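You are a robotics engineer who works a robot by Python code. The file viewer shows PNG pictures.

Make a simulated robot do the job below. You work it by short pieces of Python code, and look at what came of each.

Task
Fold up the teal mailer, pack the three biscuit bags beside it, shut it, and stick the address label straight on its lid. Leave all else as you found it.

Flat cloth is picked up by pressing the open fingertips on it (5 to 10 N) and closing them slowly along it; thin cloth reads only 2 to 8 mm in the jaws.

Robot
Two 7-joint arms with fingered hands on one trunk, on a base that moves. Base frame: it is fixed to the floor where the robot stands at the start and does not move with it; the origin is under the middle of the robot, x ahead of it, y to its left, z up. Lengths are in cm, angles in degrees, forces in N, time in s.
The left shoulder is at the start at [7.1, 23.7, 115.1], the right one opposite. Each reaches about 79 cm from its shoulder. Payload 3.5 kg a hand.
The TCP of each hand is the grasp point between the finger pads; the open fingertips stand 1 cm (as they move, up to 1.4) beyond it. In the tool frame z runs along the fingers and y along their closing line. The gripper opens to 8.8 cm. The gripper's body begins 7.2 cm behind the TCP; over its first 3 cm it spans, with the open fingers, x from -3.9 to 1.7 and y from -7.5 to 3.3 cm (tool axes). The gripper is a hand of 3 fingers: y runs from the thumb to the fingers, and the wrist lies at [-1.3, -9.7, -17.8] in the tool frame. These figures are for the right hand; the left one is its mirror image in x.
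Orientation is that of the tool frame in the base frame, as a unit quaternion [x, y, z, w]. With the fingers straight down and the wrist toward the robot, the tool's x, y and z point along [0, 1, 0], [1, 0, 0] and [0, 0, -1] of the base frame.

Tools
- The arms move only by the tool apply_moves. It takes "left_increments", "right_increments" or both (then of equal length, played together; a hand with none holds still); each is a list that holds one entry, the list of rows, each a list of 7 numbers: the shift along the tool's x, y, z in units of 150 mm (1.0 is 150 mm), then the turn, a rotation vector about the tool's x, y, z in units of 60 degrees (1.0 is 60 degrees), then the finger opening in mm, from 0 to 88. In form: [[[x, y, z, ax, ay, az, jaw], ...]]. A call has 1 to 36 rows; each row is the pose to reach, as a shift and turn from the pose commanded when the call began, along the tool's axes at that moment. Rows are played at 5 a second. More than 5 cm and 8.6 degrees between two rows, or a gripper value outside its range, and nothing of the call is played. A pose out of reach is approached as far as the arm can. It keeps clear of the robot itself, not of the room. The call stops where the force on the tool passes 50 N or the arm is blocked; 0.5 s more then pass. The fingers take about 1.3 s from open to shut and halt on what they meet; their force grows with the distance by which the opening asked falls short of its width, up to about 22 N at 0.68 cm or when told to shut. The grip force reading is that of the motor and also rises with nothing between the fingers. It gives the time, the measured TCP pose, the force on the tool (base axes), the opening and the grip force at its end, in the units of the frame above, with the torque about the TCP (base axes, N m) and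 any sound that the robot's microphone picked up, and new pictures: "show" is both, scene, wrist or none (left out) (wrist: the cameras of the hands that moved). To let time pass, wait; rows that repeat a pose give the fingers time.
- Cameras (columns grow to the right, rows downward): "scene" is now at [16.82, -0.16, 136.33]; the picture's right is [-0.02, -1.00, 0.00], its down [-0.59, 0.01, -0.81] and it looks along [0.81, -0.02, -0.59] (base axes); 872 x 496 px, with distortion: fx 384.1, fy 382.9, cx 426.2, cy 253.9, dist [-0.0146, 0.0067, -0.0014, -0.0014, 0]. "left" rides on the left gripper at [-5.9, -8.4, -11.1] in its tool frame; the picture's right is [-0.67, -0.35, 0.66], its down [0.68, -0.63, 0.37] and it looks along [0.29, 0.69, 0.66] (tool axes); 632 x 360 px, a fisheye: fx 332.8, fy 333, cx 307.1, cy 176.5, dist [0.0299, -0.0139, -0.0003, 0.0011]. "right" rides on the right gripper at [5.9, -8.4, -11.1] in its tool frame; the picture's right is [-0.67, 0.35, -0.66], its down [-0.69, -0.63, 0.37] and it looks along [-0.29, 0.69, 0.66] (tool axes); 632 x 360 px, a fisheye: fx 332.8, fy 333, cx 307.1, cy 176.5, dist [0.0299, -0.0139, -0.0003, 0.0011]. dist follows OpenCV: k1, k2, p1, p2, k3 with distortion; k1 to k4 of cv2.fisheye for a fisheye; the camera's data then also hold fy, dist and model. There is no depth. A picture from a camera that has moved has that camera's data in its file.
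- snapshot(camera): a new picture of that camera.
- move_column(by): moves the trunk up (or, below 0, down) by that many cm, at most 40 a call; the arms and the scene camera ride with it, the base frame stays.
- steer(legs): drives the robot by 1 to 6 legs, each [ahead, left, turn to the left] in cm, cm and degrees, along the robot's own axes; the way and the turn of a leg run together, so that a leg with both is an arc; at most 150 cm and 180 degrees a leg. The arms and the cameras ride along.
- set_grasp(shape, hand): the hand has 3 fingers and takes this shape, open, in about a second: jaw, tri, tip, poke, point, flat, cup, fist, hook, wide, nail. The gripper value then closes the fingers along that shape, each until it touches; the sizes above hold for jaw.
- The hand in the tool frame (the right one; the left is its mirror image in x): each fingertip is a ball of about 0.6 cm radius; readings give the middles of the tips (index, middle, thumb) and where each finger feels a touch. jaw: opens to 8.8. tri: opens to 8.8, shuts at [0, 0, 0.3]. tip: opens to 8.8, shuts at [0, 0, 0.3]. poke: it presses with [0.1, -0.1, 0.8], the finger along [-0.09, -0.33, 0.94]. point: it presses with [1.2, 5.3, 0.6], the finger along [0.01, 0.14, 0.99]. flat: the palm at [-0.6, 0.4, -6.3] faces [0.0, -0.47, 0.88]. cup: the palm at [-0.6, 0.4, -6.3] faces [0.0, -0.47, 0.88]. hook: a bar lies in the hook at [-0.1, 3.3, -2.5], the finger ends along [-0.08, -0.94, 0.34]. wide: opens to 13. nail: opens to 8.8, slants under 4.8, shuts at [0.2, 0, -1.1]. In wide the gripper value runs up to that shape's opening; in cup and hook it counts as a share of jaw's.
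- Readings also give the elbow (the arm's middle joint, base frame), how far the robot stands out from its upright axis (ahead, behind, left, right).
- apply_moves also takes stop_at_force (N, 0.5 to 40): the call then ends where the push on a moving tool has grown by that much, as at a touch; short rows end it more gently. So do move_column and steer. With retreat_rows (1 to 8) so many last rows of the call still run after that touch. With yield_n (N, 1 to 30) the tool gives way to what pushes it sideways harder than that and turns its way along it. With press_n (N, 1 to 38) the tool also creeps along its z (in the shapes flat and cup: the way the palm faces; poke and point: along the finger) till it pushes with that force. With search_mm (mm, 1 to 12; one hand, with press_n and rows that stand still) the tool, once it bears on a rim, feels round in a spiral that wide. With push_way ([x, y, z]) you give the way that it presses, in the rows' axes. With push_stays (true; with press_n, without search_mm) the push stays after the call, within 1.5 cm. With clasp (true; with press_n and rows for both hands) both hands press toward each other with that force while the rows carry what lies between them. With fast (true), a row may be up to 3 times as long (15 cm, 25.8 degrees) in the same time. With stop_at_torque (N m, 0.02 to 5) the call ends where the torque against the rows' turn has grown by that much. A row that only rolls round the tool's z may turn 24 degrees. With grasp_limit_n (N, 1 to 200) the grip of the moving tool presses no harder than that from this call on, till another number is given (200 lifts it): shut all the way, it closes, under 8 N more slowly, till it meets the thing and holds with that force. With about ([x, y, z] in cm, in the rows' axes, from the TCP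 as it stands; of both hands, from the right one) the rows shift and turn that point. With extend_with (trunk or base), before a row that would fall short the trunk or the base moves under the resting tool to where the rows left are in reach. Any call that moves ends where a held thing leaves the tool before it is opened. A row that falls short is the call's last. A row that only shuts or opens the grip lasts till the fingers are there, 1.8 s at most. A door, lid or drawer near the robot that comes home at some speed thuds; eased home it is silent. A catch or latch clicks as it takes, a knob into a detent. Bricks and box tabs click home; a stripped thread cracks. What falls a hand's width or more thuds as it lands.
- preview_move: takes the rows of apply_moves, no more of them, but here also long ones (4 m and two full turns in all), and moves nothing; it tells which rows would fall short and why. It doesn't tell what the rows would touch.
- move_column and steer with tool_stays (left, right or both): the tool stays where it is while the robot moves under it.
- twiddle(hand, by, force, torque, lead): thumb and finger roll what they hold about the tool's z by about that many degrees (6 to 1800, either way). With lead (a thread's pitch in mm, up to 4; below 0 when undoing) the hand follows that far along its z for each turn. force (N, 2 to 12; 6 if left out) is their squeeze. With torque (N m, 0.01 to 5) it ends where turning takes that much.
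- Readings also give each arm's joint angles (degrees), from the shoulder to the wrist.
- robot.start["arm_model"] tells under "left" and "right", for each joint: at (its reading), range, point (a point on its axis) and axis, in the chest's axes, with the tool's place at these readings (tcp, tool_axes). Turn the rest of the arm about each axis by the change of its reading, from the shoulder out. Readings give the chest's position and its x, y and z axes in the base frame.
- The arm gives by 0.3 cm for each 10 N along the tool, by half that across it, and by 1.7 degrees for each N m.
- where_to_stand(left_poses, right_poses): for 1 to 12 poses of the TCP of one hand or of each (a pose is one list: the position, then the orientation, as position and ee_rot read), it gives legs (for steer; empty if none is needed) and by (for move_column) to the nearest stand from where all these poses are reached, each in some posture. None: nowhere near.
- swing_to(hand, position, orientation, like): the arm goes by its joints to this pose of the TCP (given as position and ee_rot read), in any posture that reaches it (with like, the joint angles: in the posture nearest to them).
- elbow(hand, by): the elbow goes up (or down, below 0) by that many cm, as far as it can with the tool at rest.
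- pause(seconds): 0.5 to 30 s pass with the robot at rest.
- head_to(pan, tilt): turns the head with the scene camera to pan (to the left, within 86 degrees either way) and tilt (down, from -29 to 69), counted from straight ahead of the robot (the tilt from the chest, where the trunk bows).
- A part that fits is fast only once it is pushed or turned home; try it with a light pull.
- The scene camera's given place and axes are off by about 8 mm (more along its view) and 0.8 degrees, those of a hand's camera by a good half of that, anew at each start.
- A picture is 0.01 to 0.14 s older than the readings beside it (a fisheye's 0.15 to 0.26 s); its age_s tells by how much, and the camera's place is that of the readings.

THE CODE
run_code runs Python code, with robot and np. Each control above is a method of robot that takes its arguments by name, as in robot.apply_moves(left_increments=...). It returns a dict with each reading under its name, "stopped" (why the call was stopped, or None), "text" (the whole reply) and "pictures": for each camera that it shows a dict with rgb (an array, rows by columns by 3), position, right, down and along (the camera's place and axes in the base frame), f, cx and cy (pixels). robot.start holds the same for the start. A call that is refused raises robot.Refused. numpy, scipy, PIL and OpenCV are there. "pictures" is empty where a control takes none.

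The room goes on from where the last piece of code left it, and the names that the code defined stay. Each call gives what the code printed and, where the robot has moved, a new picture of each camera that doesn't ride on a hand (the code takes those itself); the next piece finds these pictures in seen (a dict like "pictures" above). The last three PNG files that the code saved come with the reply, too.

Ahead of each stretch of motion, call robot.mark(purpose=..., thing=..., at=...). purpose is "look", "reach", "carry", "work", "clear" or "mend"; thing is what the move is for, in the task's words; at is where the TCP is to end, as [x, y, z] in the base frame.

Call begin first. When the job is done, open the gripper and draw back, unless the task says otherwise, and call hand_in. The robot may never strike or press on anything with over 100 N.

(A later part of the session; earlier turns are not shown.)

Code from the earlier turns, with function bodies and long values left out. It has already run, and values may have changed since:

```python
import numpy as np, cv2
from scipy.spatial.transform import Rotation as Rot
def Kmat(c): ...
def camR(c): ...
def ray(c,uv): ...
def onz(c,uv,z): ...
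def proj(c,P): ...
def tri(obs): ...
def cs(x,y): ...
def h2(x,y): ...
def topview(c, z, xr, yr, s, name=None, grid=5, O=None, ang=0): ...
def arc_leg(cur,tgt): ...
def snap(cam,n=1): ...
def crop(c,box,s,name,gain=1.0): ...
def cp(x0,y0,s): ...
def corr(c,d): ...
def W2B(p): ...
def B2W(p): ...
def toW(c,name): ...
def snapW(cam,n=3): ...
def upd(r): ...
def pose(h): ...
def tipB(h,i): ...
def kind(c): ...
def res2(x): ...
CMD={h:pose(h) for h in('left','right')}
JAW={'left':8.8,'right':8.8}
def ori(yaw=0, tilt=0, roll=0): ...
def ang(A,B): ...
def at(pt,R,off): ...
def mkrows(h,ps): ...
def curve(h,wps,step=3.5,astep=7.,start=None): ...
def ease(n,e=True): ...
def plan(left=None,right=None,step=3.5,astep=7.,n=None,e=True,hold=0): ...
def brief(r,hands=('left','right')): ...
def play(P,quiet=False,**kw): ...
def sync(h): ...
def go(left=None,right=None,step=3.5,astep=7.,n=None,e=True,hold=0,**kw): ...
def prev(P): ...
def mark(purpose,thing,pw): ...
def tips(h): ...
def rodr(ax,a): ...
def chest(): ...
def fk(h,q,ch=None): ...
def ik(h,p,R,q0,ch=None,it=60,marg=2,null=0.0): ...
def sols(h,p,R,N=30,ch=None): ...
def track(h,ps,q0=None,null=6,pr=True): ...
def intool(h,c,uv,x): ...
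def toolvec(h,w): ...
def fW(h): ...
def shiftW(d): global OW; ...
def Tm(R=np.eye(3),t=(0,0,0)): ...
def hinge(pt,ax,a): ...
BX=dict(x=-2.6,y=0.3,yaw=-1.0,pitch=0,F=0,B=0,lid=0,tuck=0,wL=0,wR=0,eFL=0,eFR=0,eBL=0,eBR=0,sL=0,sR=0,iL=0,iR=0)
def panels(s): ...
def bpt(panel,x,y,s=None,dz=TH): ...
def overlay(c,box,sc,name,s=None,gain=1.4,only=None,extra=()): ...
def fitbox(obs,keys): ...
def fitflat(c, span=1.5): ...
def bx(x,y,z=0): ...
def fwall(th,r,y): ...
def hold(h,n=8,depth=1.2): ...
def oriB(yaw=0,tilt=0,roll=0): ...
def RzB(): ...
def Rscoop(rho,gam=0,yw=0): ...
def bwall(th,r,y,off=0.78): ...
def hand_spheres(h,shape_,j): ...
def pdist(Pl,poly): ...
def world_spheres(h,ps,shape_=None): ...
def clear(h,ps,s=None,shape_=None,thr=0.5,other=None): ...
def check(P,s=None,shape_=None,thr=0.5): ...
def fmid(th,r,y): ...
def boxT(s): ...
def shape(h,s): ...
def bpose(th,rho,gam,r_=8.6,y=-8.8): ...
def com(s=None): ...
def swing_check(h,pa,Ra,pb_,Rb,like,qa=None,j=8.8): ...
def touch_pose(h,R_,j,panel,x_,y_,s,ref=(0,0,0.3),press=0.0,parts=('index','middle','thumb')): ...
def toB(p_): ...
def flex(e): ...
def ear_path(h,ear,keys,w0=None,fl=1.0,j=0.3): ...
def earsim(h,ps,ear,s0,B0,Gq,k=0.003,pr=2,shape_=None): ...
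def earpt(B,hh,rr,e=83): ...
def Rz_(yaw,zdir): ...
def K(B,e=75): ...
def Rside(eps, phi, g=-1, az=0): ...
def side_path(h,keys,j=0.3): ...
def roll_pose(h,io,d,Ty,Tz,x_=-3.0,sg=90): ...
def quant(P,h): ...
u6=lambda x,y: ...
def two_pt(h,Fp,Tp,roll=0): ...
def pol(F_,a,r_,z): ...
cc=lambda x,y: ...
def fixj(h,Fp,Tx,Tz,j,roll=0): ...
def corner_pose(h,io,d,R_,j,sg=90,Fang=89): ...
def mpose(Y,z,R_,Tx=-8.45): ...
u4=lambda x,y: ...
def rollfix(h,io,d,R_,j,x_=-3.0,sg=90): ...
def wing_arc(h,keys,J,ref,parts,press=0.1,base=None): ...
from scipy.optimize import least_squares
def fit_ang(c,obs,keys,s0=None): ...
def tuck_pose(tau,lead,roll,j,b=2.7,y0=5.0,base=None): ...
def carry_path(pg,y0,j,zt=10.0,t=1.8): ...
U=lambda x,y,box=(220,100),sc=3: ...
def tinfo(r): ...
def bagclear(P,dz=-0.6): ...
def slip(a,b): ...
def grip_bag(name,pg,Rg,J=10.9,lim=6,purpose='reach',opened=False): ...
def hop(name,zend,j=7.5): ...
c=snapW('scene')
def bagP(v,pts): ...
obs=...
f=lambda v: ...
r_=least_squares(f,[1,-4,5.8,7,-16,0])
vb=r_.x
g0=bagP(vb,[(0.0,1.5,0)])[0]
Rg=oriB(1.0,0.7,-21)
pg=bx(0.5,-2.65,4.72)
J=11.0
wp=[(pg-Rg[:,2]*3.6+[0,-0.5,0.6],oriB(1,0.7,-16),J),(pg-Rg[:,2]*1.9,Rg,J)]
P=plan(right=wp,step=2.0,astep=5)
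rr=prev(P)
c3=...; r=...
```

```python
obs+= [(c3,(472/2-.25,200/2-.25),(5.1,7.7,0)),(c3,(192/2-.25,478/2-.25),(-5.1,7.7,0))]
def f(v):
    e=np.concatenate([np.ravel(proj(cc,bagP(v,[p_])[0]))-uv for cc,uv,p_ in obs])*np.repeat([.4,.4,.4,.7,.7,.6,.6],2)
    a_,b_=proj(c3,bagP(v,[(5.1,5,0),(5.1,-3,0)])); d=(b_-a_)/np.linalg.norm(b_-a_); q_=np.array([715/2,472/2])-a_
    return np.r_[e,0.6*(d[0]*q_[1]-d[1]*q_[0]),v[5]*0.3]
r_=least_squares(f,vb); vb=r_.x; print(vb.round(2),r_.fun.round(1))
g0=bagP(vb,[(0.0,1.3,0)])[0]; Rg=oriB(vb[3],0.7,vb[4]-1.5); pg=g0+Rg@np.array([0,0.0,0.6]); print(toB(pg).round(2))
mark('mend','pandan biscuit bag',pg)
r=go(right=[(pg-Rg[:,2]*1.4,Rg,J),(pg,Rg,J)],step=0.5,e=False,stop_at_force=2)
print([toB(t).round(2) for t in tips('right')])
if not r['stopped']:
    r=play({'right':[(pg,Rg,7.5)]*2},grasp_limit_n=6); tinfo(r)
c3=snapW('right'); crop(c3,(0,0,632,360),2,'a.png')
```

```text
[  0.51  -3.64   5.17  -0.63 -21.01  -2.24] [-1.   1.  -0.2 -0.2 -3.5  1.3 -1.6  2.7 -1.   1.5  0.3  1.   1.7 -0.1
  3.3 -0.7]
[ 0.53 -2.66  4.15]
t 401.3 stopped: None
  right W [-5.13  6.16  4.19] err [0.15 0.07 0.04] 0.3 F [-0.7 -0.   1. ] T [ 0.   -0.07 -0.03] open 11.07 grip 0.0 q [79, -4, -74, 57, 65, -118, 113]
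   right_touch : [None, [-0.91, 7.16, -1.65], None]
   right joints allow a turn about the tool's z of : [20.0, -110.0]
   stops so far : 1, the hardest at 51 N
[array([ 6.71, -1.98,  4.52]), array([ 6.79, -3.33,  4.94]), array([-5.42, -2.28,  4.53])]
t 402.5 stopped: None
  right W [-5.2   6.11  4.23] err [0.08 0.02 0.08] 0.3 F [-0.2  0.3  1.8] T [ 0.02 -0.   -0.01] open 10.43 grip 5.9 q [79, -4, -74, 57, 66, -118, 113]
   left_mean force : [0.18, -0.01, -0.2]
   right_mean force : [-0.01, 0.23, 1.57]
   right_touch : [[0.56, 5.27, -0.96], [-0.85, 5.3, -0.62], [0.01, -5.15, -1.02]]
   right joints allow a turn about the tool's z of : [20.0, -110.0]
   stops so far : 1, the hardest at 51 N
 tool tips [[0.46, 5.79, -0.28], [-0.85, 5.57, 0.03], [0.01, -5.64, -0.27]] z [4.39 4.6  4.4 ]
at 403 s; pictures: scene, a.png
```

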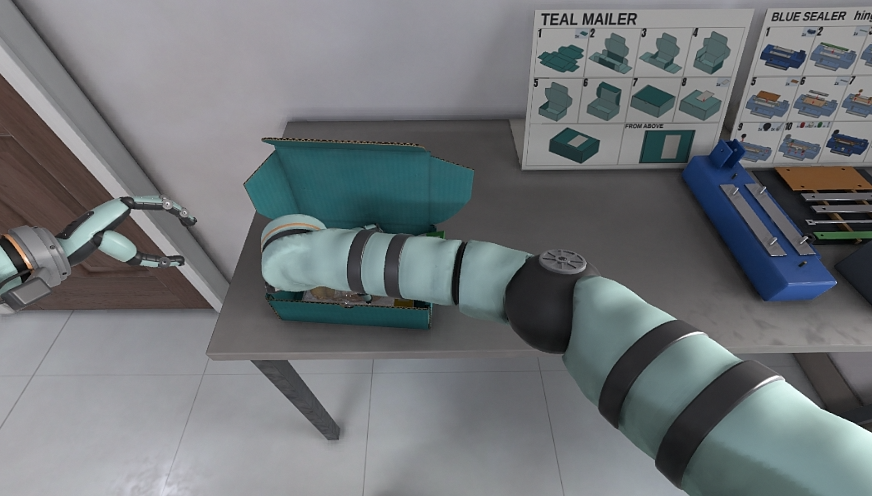

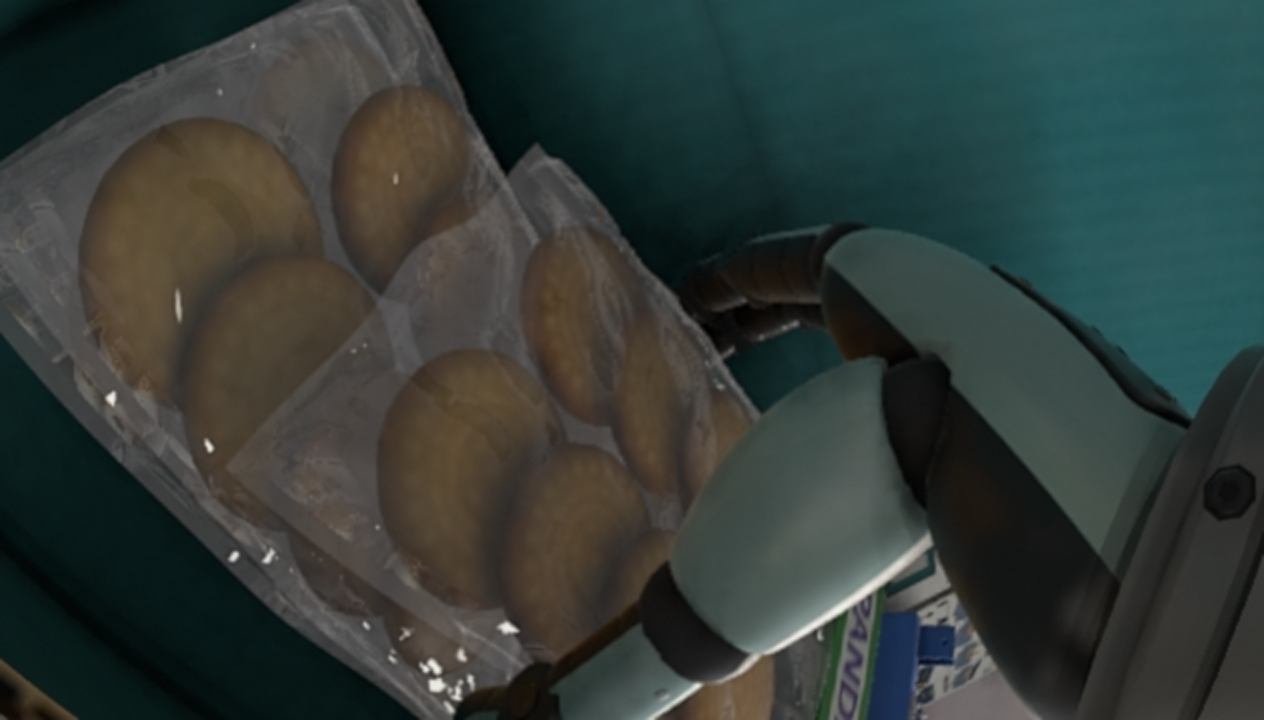

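```python
j=7.5
wp=[(bx(0.4,-2.0,5.1),oriB(-0.5,0.7,-22),j),(bx(0.2,1.2,5.1),oriB(0,0.7,-20),j),(bx(0.1,2.6,4.3),oriB(0,0.8,-10),j),(bx(0.05,2.8,3.4),oriB(0,1.0,-2.5),j)]
P=plan(right=wp,step=1.3,astep=4); check({'right':[(a_,b_,10.4) for a_,b_,_ in P['right']]},thr=0.5); rr=prev(P)
if 'every row is in reach' in rr['text']:
    mark('mend','pandan biscuit bag',bx(0.05,2.8,2.85))
    r=play(P); tinfo(r)
    if not r['stopped']:
        r=go(right=[(bx(0.05,2.8,2.3),wp[-1][1],j)],step=0.4,e=False,stop_at_force=1.5); tinfo(r)
c3=snapW('right'); overlay(c3,(0,0,632,360),2,'a.png',BX)
```

```text
right 9 rows; near: {}
every row is in reach
right fingertips at the last pose, as now bent (base frame): [[96.3, 54.6, 81.7], [95.6, 53.4, 81.5], [85.6, 58.8, 81.5]]
t 404.8 stopped: None
  right W [-5.17 11.6   3.22] err [ 0.13  0.03 -0.18] 0.2 F [ 0.3  0.9 -0.3] T [ 0.02 -0.   -0.04] open 10.33 grip 6.4 q [87, 0, -87, 62, 68, -91, 122]
   right_touch : [[0.66, 5.27, -0.92], [-0.93, 5.26, -0.55], [-0.01, -5.2, -0.95]]
   right joints allow a turn about the tool's z of : [20.0, -110.0]
   stops so far : 1, the hardest at 51 N
 tool tips [[0.42, 5.72, -0.27], [-0.9, 5.56, 0.01], [-0.02, -5.78, -0.28]] z [3.57 3.35 3.4 ]
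t 406.0 stopped: stopped in row 3 (right hand): the force on the tool changed by as much as was asked; the commanded pose now lies on the row's line, as far along as the tool got
  right W [-5.34 11.65  2.69] err [-0.04  0.08  0.39] 0.2 F [-0.3  0.6  0.2] T [0.01 0.06 0.02] open 10.32 grip 6.0 q [86, -1, -87, 60, 67, -90, 121]
   right_touch : [[0.54, 5.17, -0.84], [-0.93, 5.26, -0.57], [-0.03, -5.23, -1.02]]
   right joints allow a turn about the tool's z of : [20.0, -110.0]
   stops so far : 1, the hardest at 51 N
   stopped in row 3 (right hand) : the force on the tool changed by as much as was asked; the commanded pose now lies on the row's line, as far along as the tool got
 tool tips [[0.42, 5.72, -0.27], [-0.9, 5.56, 0.01], [-0.02, -5.78, -0.28]] z [3.04 2.82 2.87]
at 406 s; pictures: scene, a.png
```

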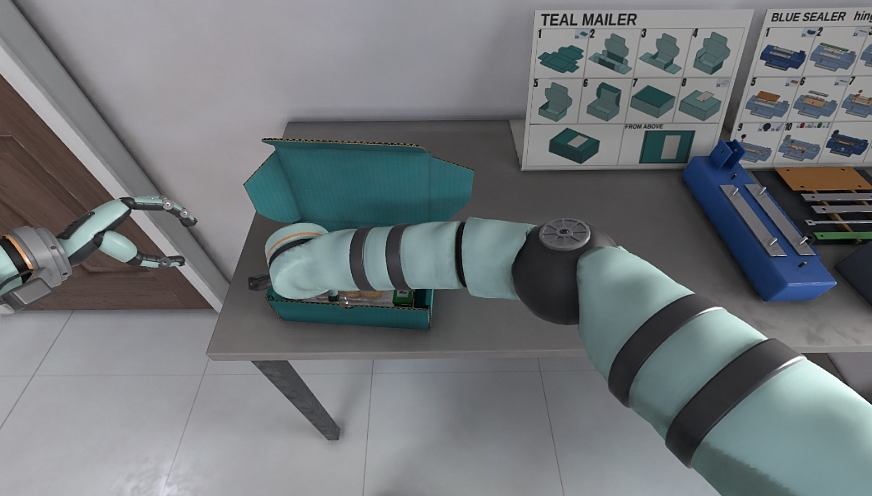

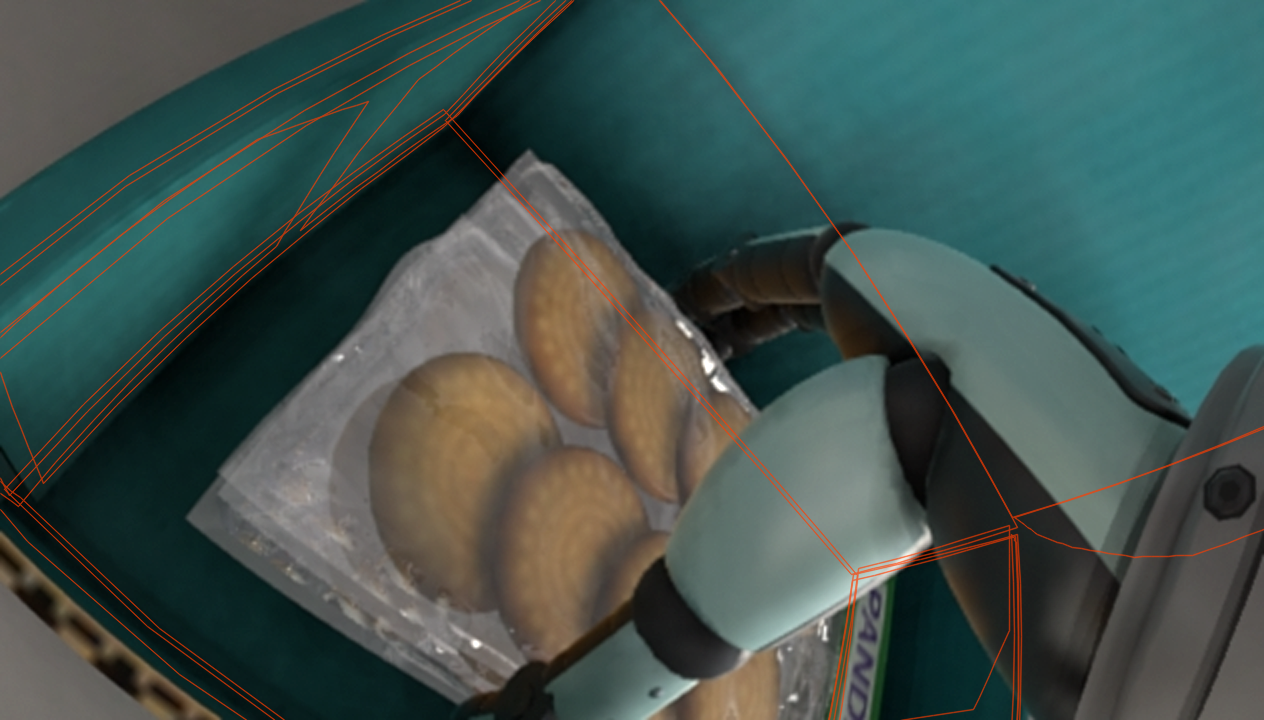

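```python
JV=4.3
def vgrip(h,th,phi,s_t,w_t=4.2,press=0.25,yaw=22.,roll=55.,base=None,j=JV,off=(0,0,0)):
    g=1 if h=='left' else -1; k='wL' if g>0 else 'wR'
    s=dict(base or BX); s['lid']=th; s[k]=phi
    al=th+s['B']-90
    Rl=Rot.from_rotvec(RzB()@np.array([0,-np.radians(al),0])).as_matrix()
    R_=Rl@oriB(-g*yaw,0,-g*roll)
    c_=bpt(k,15+s_t,g*(11+w_t),s,-(0.62-press))
    return (at(c_,R_,(0,-(j/2+0.62),0.2))+Rl@RzB()@np.array(off,float),R_,j),s
for yaw in (18,22,26):
    w,s=vgrip('right',1.5,99,10.8,yaw=yaw); n_,C_,r__=world_spheres('right',w)
    print(yaw,clear('right',w,s,thr=1.0),[toB(C_[i]).round(1).tolist() for i in (6,13,18)])
RK=[(0,4.9,4.6),(12,4.9,4.6),(26,5.0,4.6),(42,5.6,4.6),(58,7.0,4.5),(73,8.6,4.4),(87,10.0,4.3),(99,10.9,4.2)]
for phi,s_t,w_t in RK:
    w,s=vgrip('right',2.5 if phi>0 else 1,phi,s_t,w_t); print(phi,toB(w[0]).round(1),clear('right',w,s,thr=0.8))
```

```text
18 {('index', 'lid'): 0.2, ('middle', 'lid'): 0.4, ('index', 'wR'): 0.9, ('thumb', 'wR'): -0.3} [[9.1, -8.9, 18.7], [9.3, -9.5, 17.5], [4.0, -10.9, 18.4]]
22 {('index', 'lid'): 0.0, ('middle', 'lid'): 0.3, ('thumb', 'wR'): -0.3} [[8.9, -8.5, 18.7], [9.2, -9.2, 17.5], [4.0, -10.9, 18.4]]
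26 {('index', 'lid'): -0.2, ('middle', 'lid'): 0.2, ('thumb', 'wR'): -0.3} [[8.7, -8.2, 18.7], [9.0, -8.8, 17.5], [4.0, -10.9, 18.4]]
0 [ 11.2 -14.7  12.4] {('thumb', 'wR'): -0.2}
12 [ 10.1 -14.7  12.5] {('thumb', 'wR'): -0.2}
26 [  9.  -14.5  12.6] {('thumb', 'wR'): -0.2}
42 [  7.9 -13.9  13.2] {('thumb', 'wR'): -0.2}
58 [  7.  -12.9  14.6] {('index', 'lid'): 0.8, ('index', 'wR'): 0.8, ('thumb', 'wR'): -0.2}
73 [  6.5 -11.9  16.2] {('index', 'lid'): 0.2, ('middle', 'lid'): 0.5, ('index', 'wR'): 0.3, ('middle', 'wR'): 0.5, ('thumb', 'wR'): -0.2}
87 [  6.3 -10.8  17.6] {('index', 'lid'): -0.0, ('middle', 'lid'): 0.2, ('index', 'wR'): 0.6, ('middle', 'wR'): 0.6, ('thumb', 'wR'): -0.2}
99 [ 6.3 -9.9 18.5] {('index', 'lid'): 0.0, ('middle', 'lid'): 0.3, ('thumb', 'wR'): -0.3}
at 406 s; pictures: none, as the robot has not moved
```

```python
sync('right'); sync('left'); p,R=CMD['right']
mark('clear','pandan biscuit bag',bx(-0.3,2,10))
r=play({'right':[(p+[0,0,0.05],R,11.3),(p+[0,0,0.2],R,11.3)]},quiet=True)
w0,_=vgrip('right',1,0,4.9,4.6,press=-0.7,yaw=20)
dB=lambda *v:RzB()@np.array(v,float)
wr=[(bx(0,2.8,6.5),R,11.3),(bx(-0.5,-1,10.6),oriB(0,1,2),11.0),(bx(-0.5,-13,12.5),oriB(8,0,24),7.0),(w0[0]+dB(-6.5,-9.5,1.2),oriB(17,0,46),JV),(w0[0]+dB(0.2,-5.5,1.0),w0[1],JV),w0]
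Ra=oriB(0,5,-30); pa=at(bpt('F',-13.2,4.0,dz=0.125),Ra,(0,0,0.2))
pl,Rl_=CMD['left']
wl=[(bx(-7.5,14,15.5),oriB(0,14,-33),3.0),(pa-Ra[:,2]*4.2,Ra,2.0)]
Pr=plan(right=wr,step=3.6); n=len(Pr['right']); Pl=plan(left=wl,n=n-7)
P={'right':Pr['right'],'left':[(pl,Rl_,JAW['left'])]*7+Pl['left']}; quant(P,'right'); quant(P,'left')
check(P,thr=0.8); rr=prev(P); track('right',P['right']); track('left',P['left'])
```

```text
right 15 rows; near: {'middle-B': [0.7, 0, 0], 'middle-lid': [0.6, 0, 1], 'thumb-wR': [0.7, 14, 14]}
left 15 rows; near: {}
every row is in reach
left fingertips at the last pose, as now bent (base frame): [[86.3, 61.6, 87.6], [86.8, 62.7, 86.9], [81.7, 64.1, 87.0]]
right fingertips at the last pose, as now bent (base frame): [[100.9, 34.9, 90.8], [100.9, 34.2, 89.6], [88.5, 35.3, 90.8]]
right maxerr 0.0 qend [ 65.  39. -56.  63. 130. -41.  19.] min [  63.   -0.  -85.   62.   58. -100.   16.] max [ 89.  68. -55. 114. 136. -22. 128.] elbow [-25. -37.  26.]
left maxerr 0.0 qend [ 23.  67. -34. 129.  53. -50.  83.] min [ 15.  67. -39. 119.  53. -50.  64.] max [ 23. 102. -25. 129.  59.   8.  83.] elbow [-42.  49.  25.]
at 408 s; pictures: scene
```

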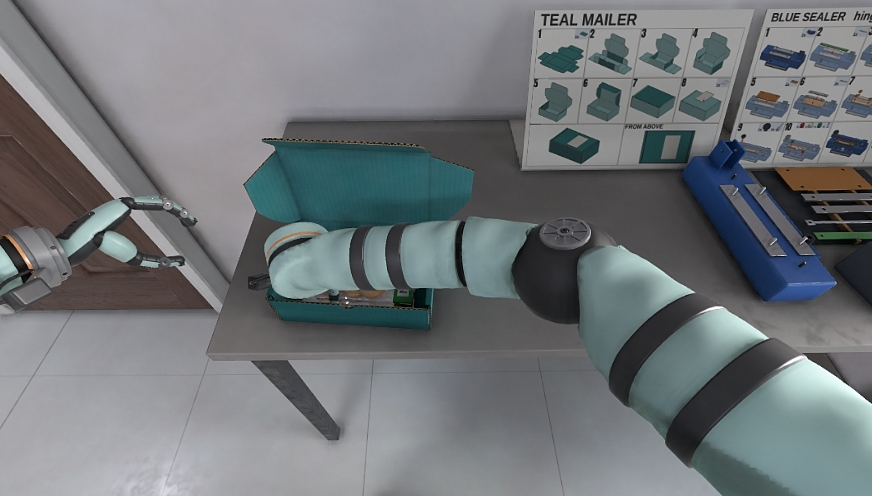

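```python
mark('reach','right lid wing and front wall of the teal mailer',wr[-1][0])
r=play(P,grasp_limit_n=200)
print([toB(t).round(2) for t in tips('right')],[toB(t).round(2) for t in tips('left')])
c=snapW('scene'); overlay(c,(200,100,560,360),3,'a.png',BX)
c2=snapW('left'); overlay(c2,(0,0,632,360),2,'b.png',BX)
c3=snapW('right'); overlay(c3,(0,0,632,360),2,'c.png',BX)
```

```text
t 411.6 stopped: None
  right W [ 5.6  -7.09 12.4 ] err [ 0.25 -0.1   0.02] 0.2 F [-0.1 -0.8  0.1] T [-0.01  0.03 -0.02] open 4.38 grip 0.1 q [66, 40, -58, 64, 131, -40, 19]
  left W [-13.61  15.83   9.47] err [-0.07  0.17  0.02] 0.3 F [ 0.2  0.2 -0.1] T [-0.01 -0.03  0.01] open 2.19 grip 0.0 q [22, 68, -33, 129, 54, -50, 82]
   left joints allow a turn about the tool's z of : [20.0, -60.0]
   right joints allow a turn about the tool's z of : [90.0, -40.0]
   stops so far : 1, the hardest at 51 N
[array([ 14.9 , -13.38,  12.51]), array([ 15.14, -14.16,  11.4 ]), array([  9.7 , -15.66,  12.25])] [array([-6.95,  5.76,  9.62]), array([-6.89,  6.96,  8.98]), array([-10.3 ,   6.31,   9.16])]
at 412 s; pictures: scene, a.png, b.png, c.png
```

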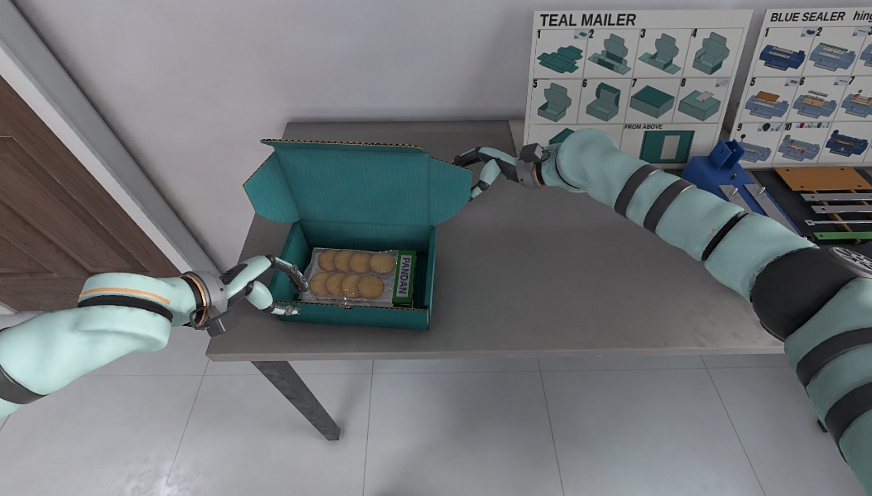

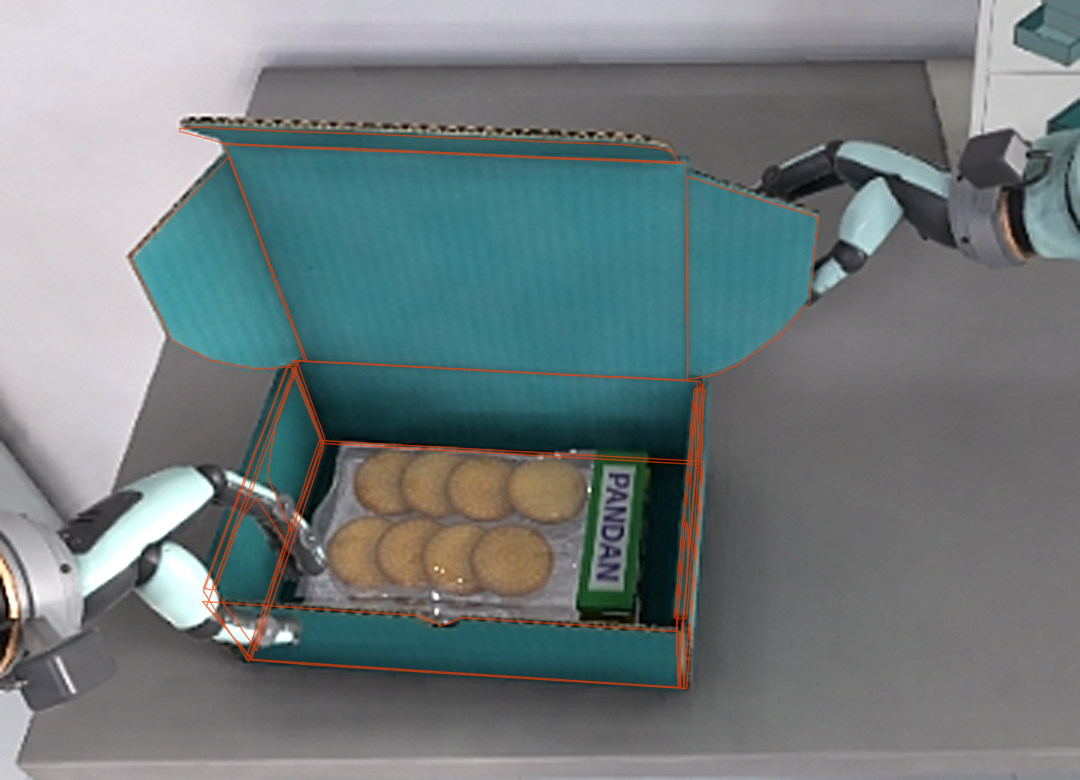

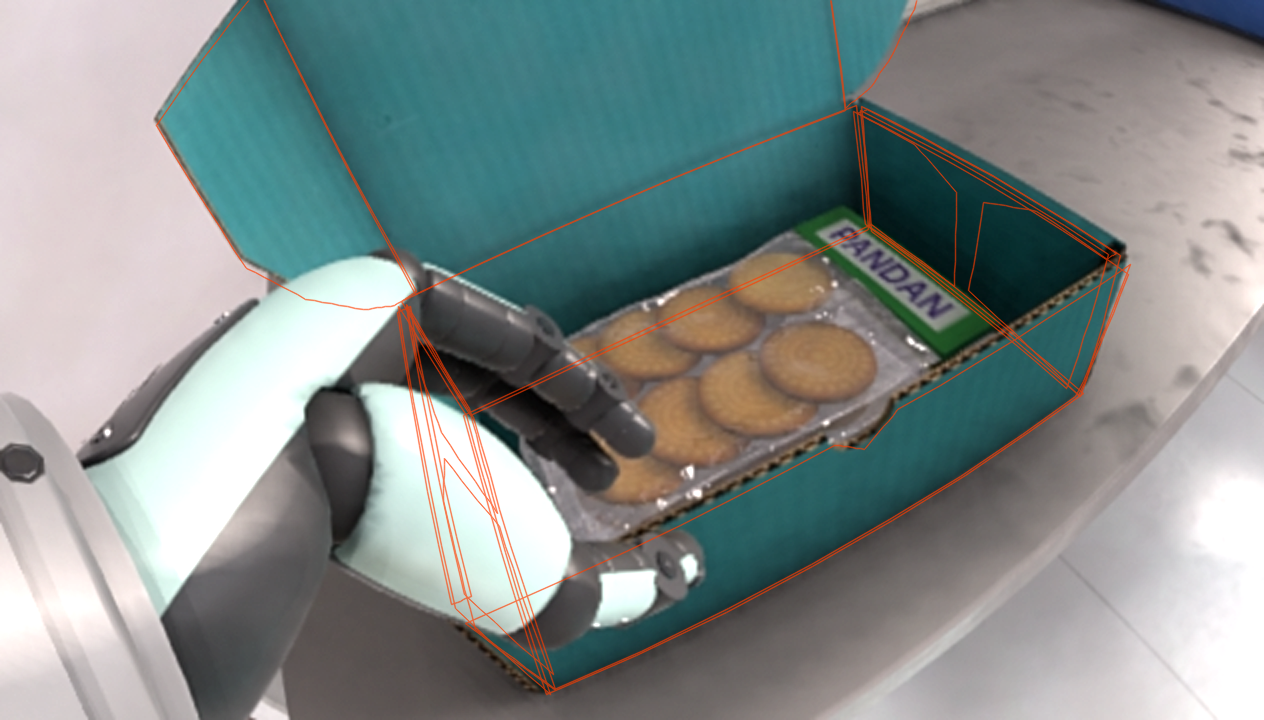

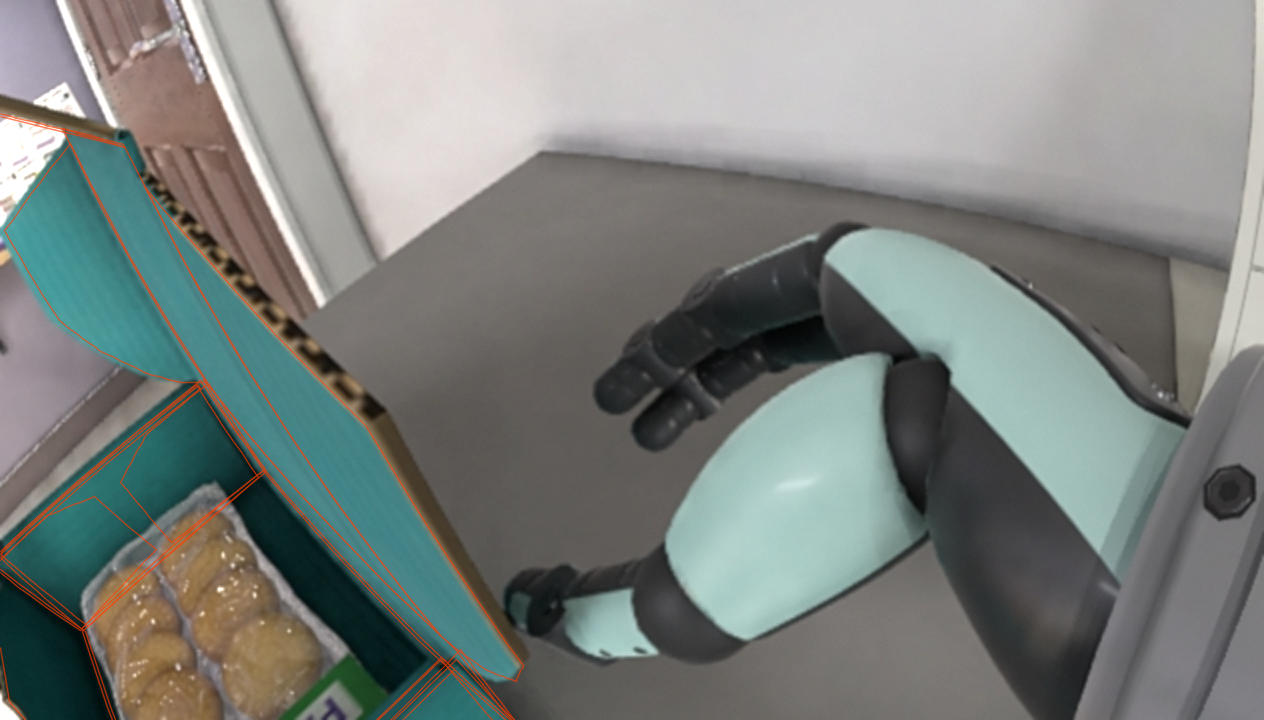

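```python
BX['F']=87.0
pa=at(bpt('F',-13.2,4.0,dz=0.125),Ra,(0,0,0.2)); print(toB(pa).round(2))
mark('reach','front wall of the teal mailer',pa)
r=go(left=[(pa,Ra,2.0)],step=1.4)
r=play({'left':[(pa,Ra,0.0)]},quiet=True)
mark('work','front wall of the teal mailer',pa)
r=play({'left':[(pa,Ra,0.0)]*4},press_n=12,push_stays=True,push_way=toolvec('left',(0,0,-1)))
print([toB(t).round(2) for t in tips('left')])
c=snapW('scene'); overlay(c,(200,100,560,360),3,'a.png',BX)
```

```text
[-7.96  4.1   5.84]
t 413.2 stopped: None
  left W [-13.34  13.62   5.93] err [-0.17  0.1   0.09] 0.3 F [-0.3  0.1  0.1] T [ 0.04  0.03 -0.02] open 2.15 grip 0.0 q [22, 60, -36, 125, 47, -51, 81]
   left joints allow a turn about the tool's z of : [30.0, -70.0]
   stops so far : 1, the hardest at 51 N
t 415.8 stopped: None
  left W [-13.35  13.66   5.73] err [-0.17  0.14 -0.11] 0.3 F [-0.1 -0.3 12.2] T [-0.02 -0.01 -0.02] open 0.0 grip 21.5 q [22, 60, -36, 124, 47, -50, 80]
   left_mean force : [-0.41, -0.23, 8.63]
   left_still pressing with : 12
   left_touch : [[-0.45, -0.05, 0.29], [0.94, 0.05, 0.37], [0.0, -0.33, 0.22]]
   right_mean force : [-0.2, 0.1, 0.44]
   left joints allow a turn about the tool's z of : [30.0, -70.0]
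   stops so far : 1, the hardest at 51 N
[array([-7.89,  3.63,  5.77]), array([-7.74,  4.95,  5.03]), array([-8.76,  4.  ,  5.58])]
at 416 s; pictures: scene, a.png
```

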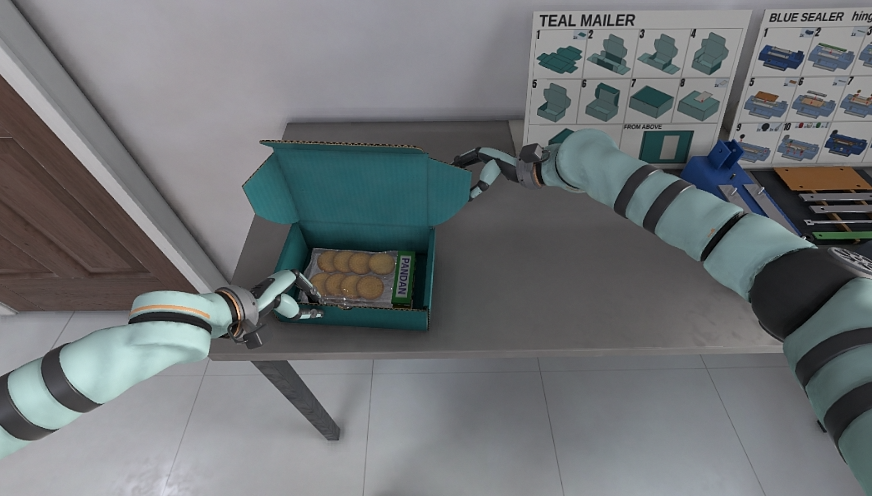

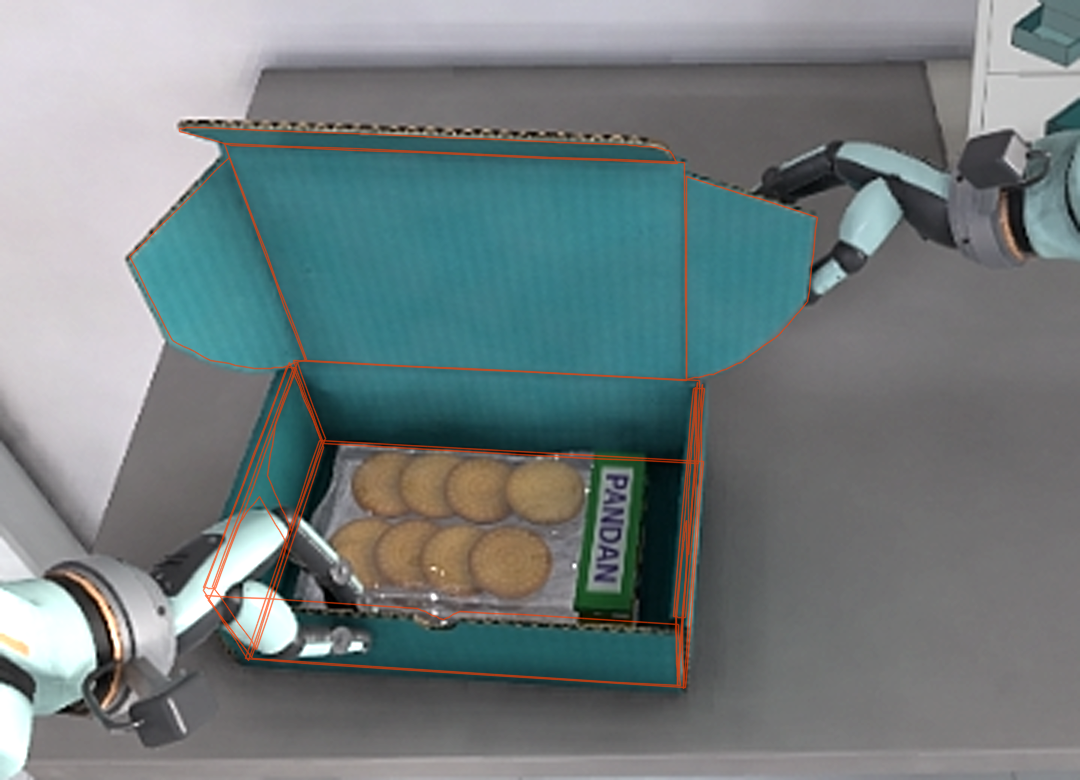

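```python
BX['F']=85.0; BX['x']-=0.1
sync('right')
W1=[vgrip('right',th,phi,s_t,w_t,yaw=20,press=0.3) for th,phi,s_t,w_t in ((1.5,0,4.8,4.6),(3.5,12,4.8,4.6),(3.5,26,4.9,4.6),(3,42,5.5,4.6))]
P=plan(right=[w for w,_ in W1],step=0.8,e=False); rr=prev(P)
if 'every row is in reach' in rr['text']:
    mark('work','right lid wing of the teal mailer',W1[-1][0][0])
    r=play(P,stop_at_force=8)
print([toB(t).round(2) for t in tips('right')])
c=snapW('scene'); overlay(c,(200,100,560,360),3,'a.png',W1[-1][1])
c3=snapW('right'); overlay(c3,(0,0,632,360),2,'c.png',W1[-1][1])
```

```text
every row is in reach
right fingertips at the last pose, as now bent (base frame): [[93.9, 38.5, 91.2], [93.8, 37.7, 90.0], [88.1, 38.6, 90.7]]
t 418.1 stopped: None
  right W [ 0.89 -5.97 13.05] err [-0.07 -0.23 -0.03] 0.1 F [ 2.8 -3.2 -0.6] T [-0.02 -0.05  0.13] open 4.49 grip 0.1 q [66, 48, -66, 82, 122, -27, 26]
   left_still pressing with : 12
   left_touch : [[-0.52, -0.1, 0.36], [1.03, -0.08, 0.24], [-0.04, -0.45, 0.2]]
   right_touch : [None, None, [0.17, -3.36, 1.02]]
   right joints allow a turn about the tool's z of : [120.0, -70.0]
   stops so far : 1, the hardest at 51 N
[array([ 10.22, -12.65,  13.25]), array([ 10.49, -13.43,  12.14]), array([  4.97, -15.03,  12.78])]
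at 418 s; pictures: scene, a.png, c.png
```

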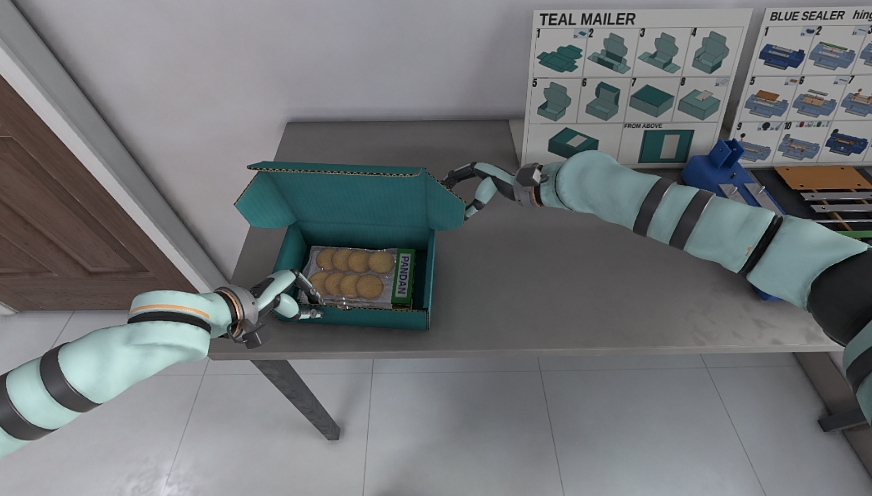

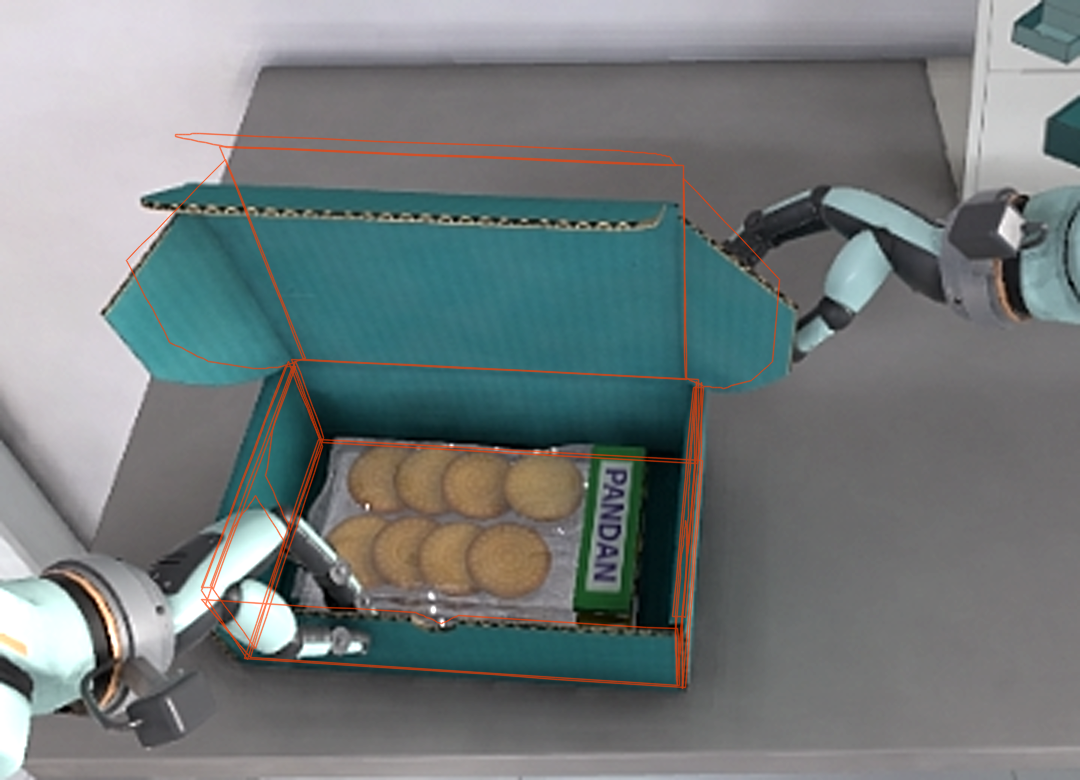

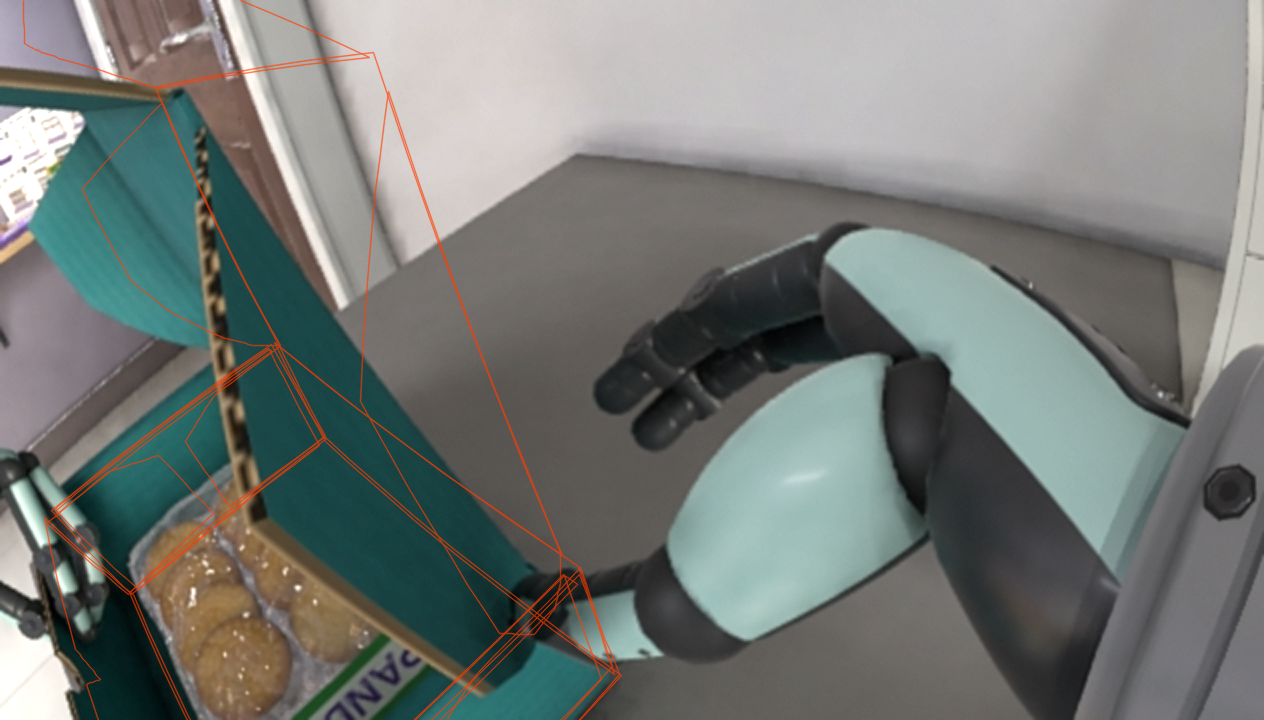

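```python
U=lambda x,y,box=(200,100),sc=3:(box[0]+x/sc-0.5,box[1]+y/sc-0.5)
def fit2(obs,keys,s0,prior={}):
    def f(v):
        s=dict(s0); s.update(dict(zip(keys,v)))
        return np.r_[np.concatenate([(np.ravel(proj(cc,bpt(p,x_,y_,s,dz)))-np.array(uv))*(1 if cc is c else 0.3) for cc,uv,p,x_,y_,dz in obs]),[(s[k]-s0[k])*w for k,w in prior.items()]]
    r_=least_squares(f,[s0[k]+0.3 for k in keys]); s=dict(s0); s.update({k:float(v) for k,v in zip(keys,r_.x)}); print({k:round(s[k],1) for k in keys},r_.fun.round(1)); return s
V=lambda x,y:(x/2-.25,y/2-.25)
ob=[(c,U(103,314),'wL',27.1,17.3,.12),(c,U(150,375),'wL',21.5,17.3,.12),(c,U(680,205),'lid',30,-10.9,.0),(c,U(186,184),'lid',30,10.9,.0),(c,U(796,308),'wR',27.1,-17.3,.12),(c,U(688,688),'base',-7.65,-12.1,0),(c,U(250,660),'base',-7.65,12.1,0),
    (c3,V(185,92),'lid',30,-10.9,0),(c3,V(258,515),'wR',27.1,-17.3,.12),(c3,V(490,692),'wR',21.5,-17.3,.12)]
s1=fit2(ob,['x','y','yaw','pitch','lid','wL','wR'],dict(W1[-1][1]))
overlay(c,(200,100,560,360),3,'a.png',s1); overlay(c3,(0,0,632,360),2,'c.png',s1)
c2=snapW('left'); overlay(c2,(0,0,632,360),2,'b.png',s1)
```

```text
{'x': -5.9, 'y': 8.8, 'yaw': -3.7, 'pitch': 3.3, 'lid': 12.1, 'wL': 52.3, 'wR': 31.8} [-0.7 -0.2  1.5 -0.5 -0.7 -1.4  0.3 -0.   0.4  0.   0.5 -0.3 -2.6  1.5
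  0.  -0.6 -0.4  2.1  1.  -2. ]
at 418 s; pictures: a.png, c.png, b.png
```

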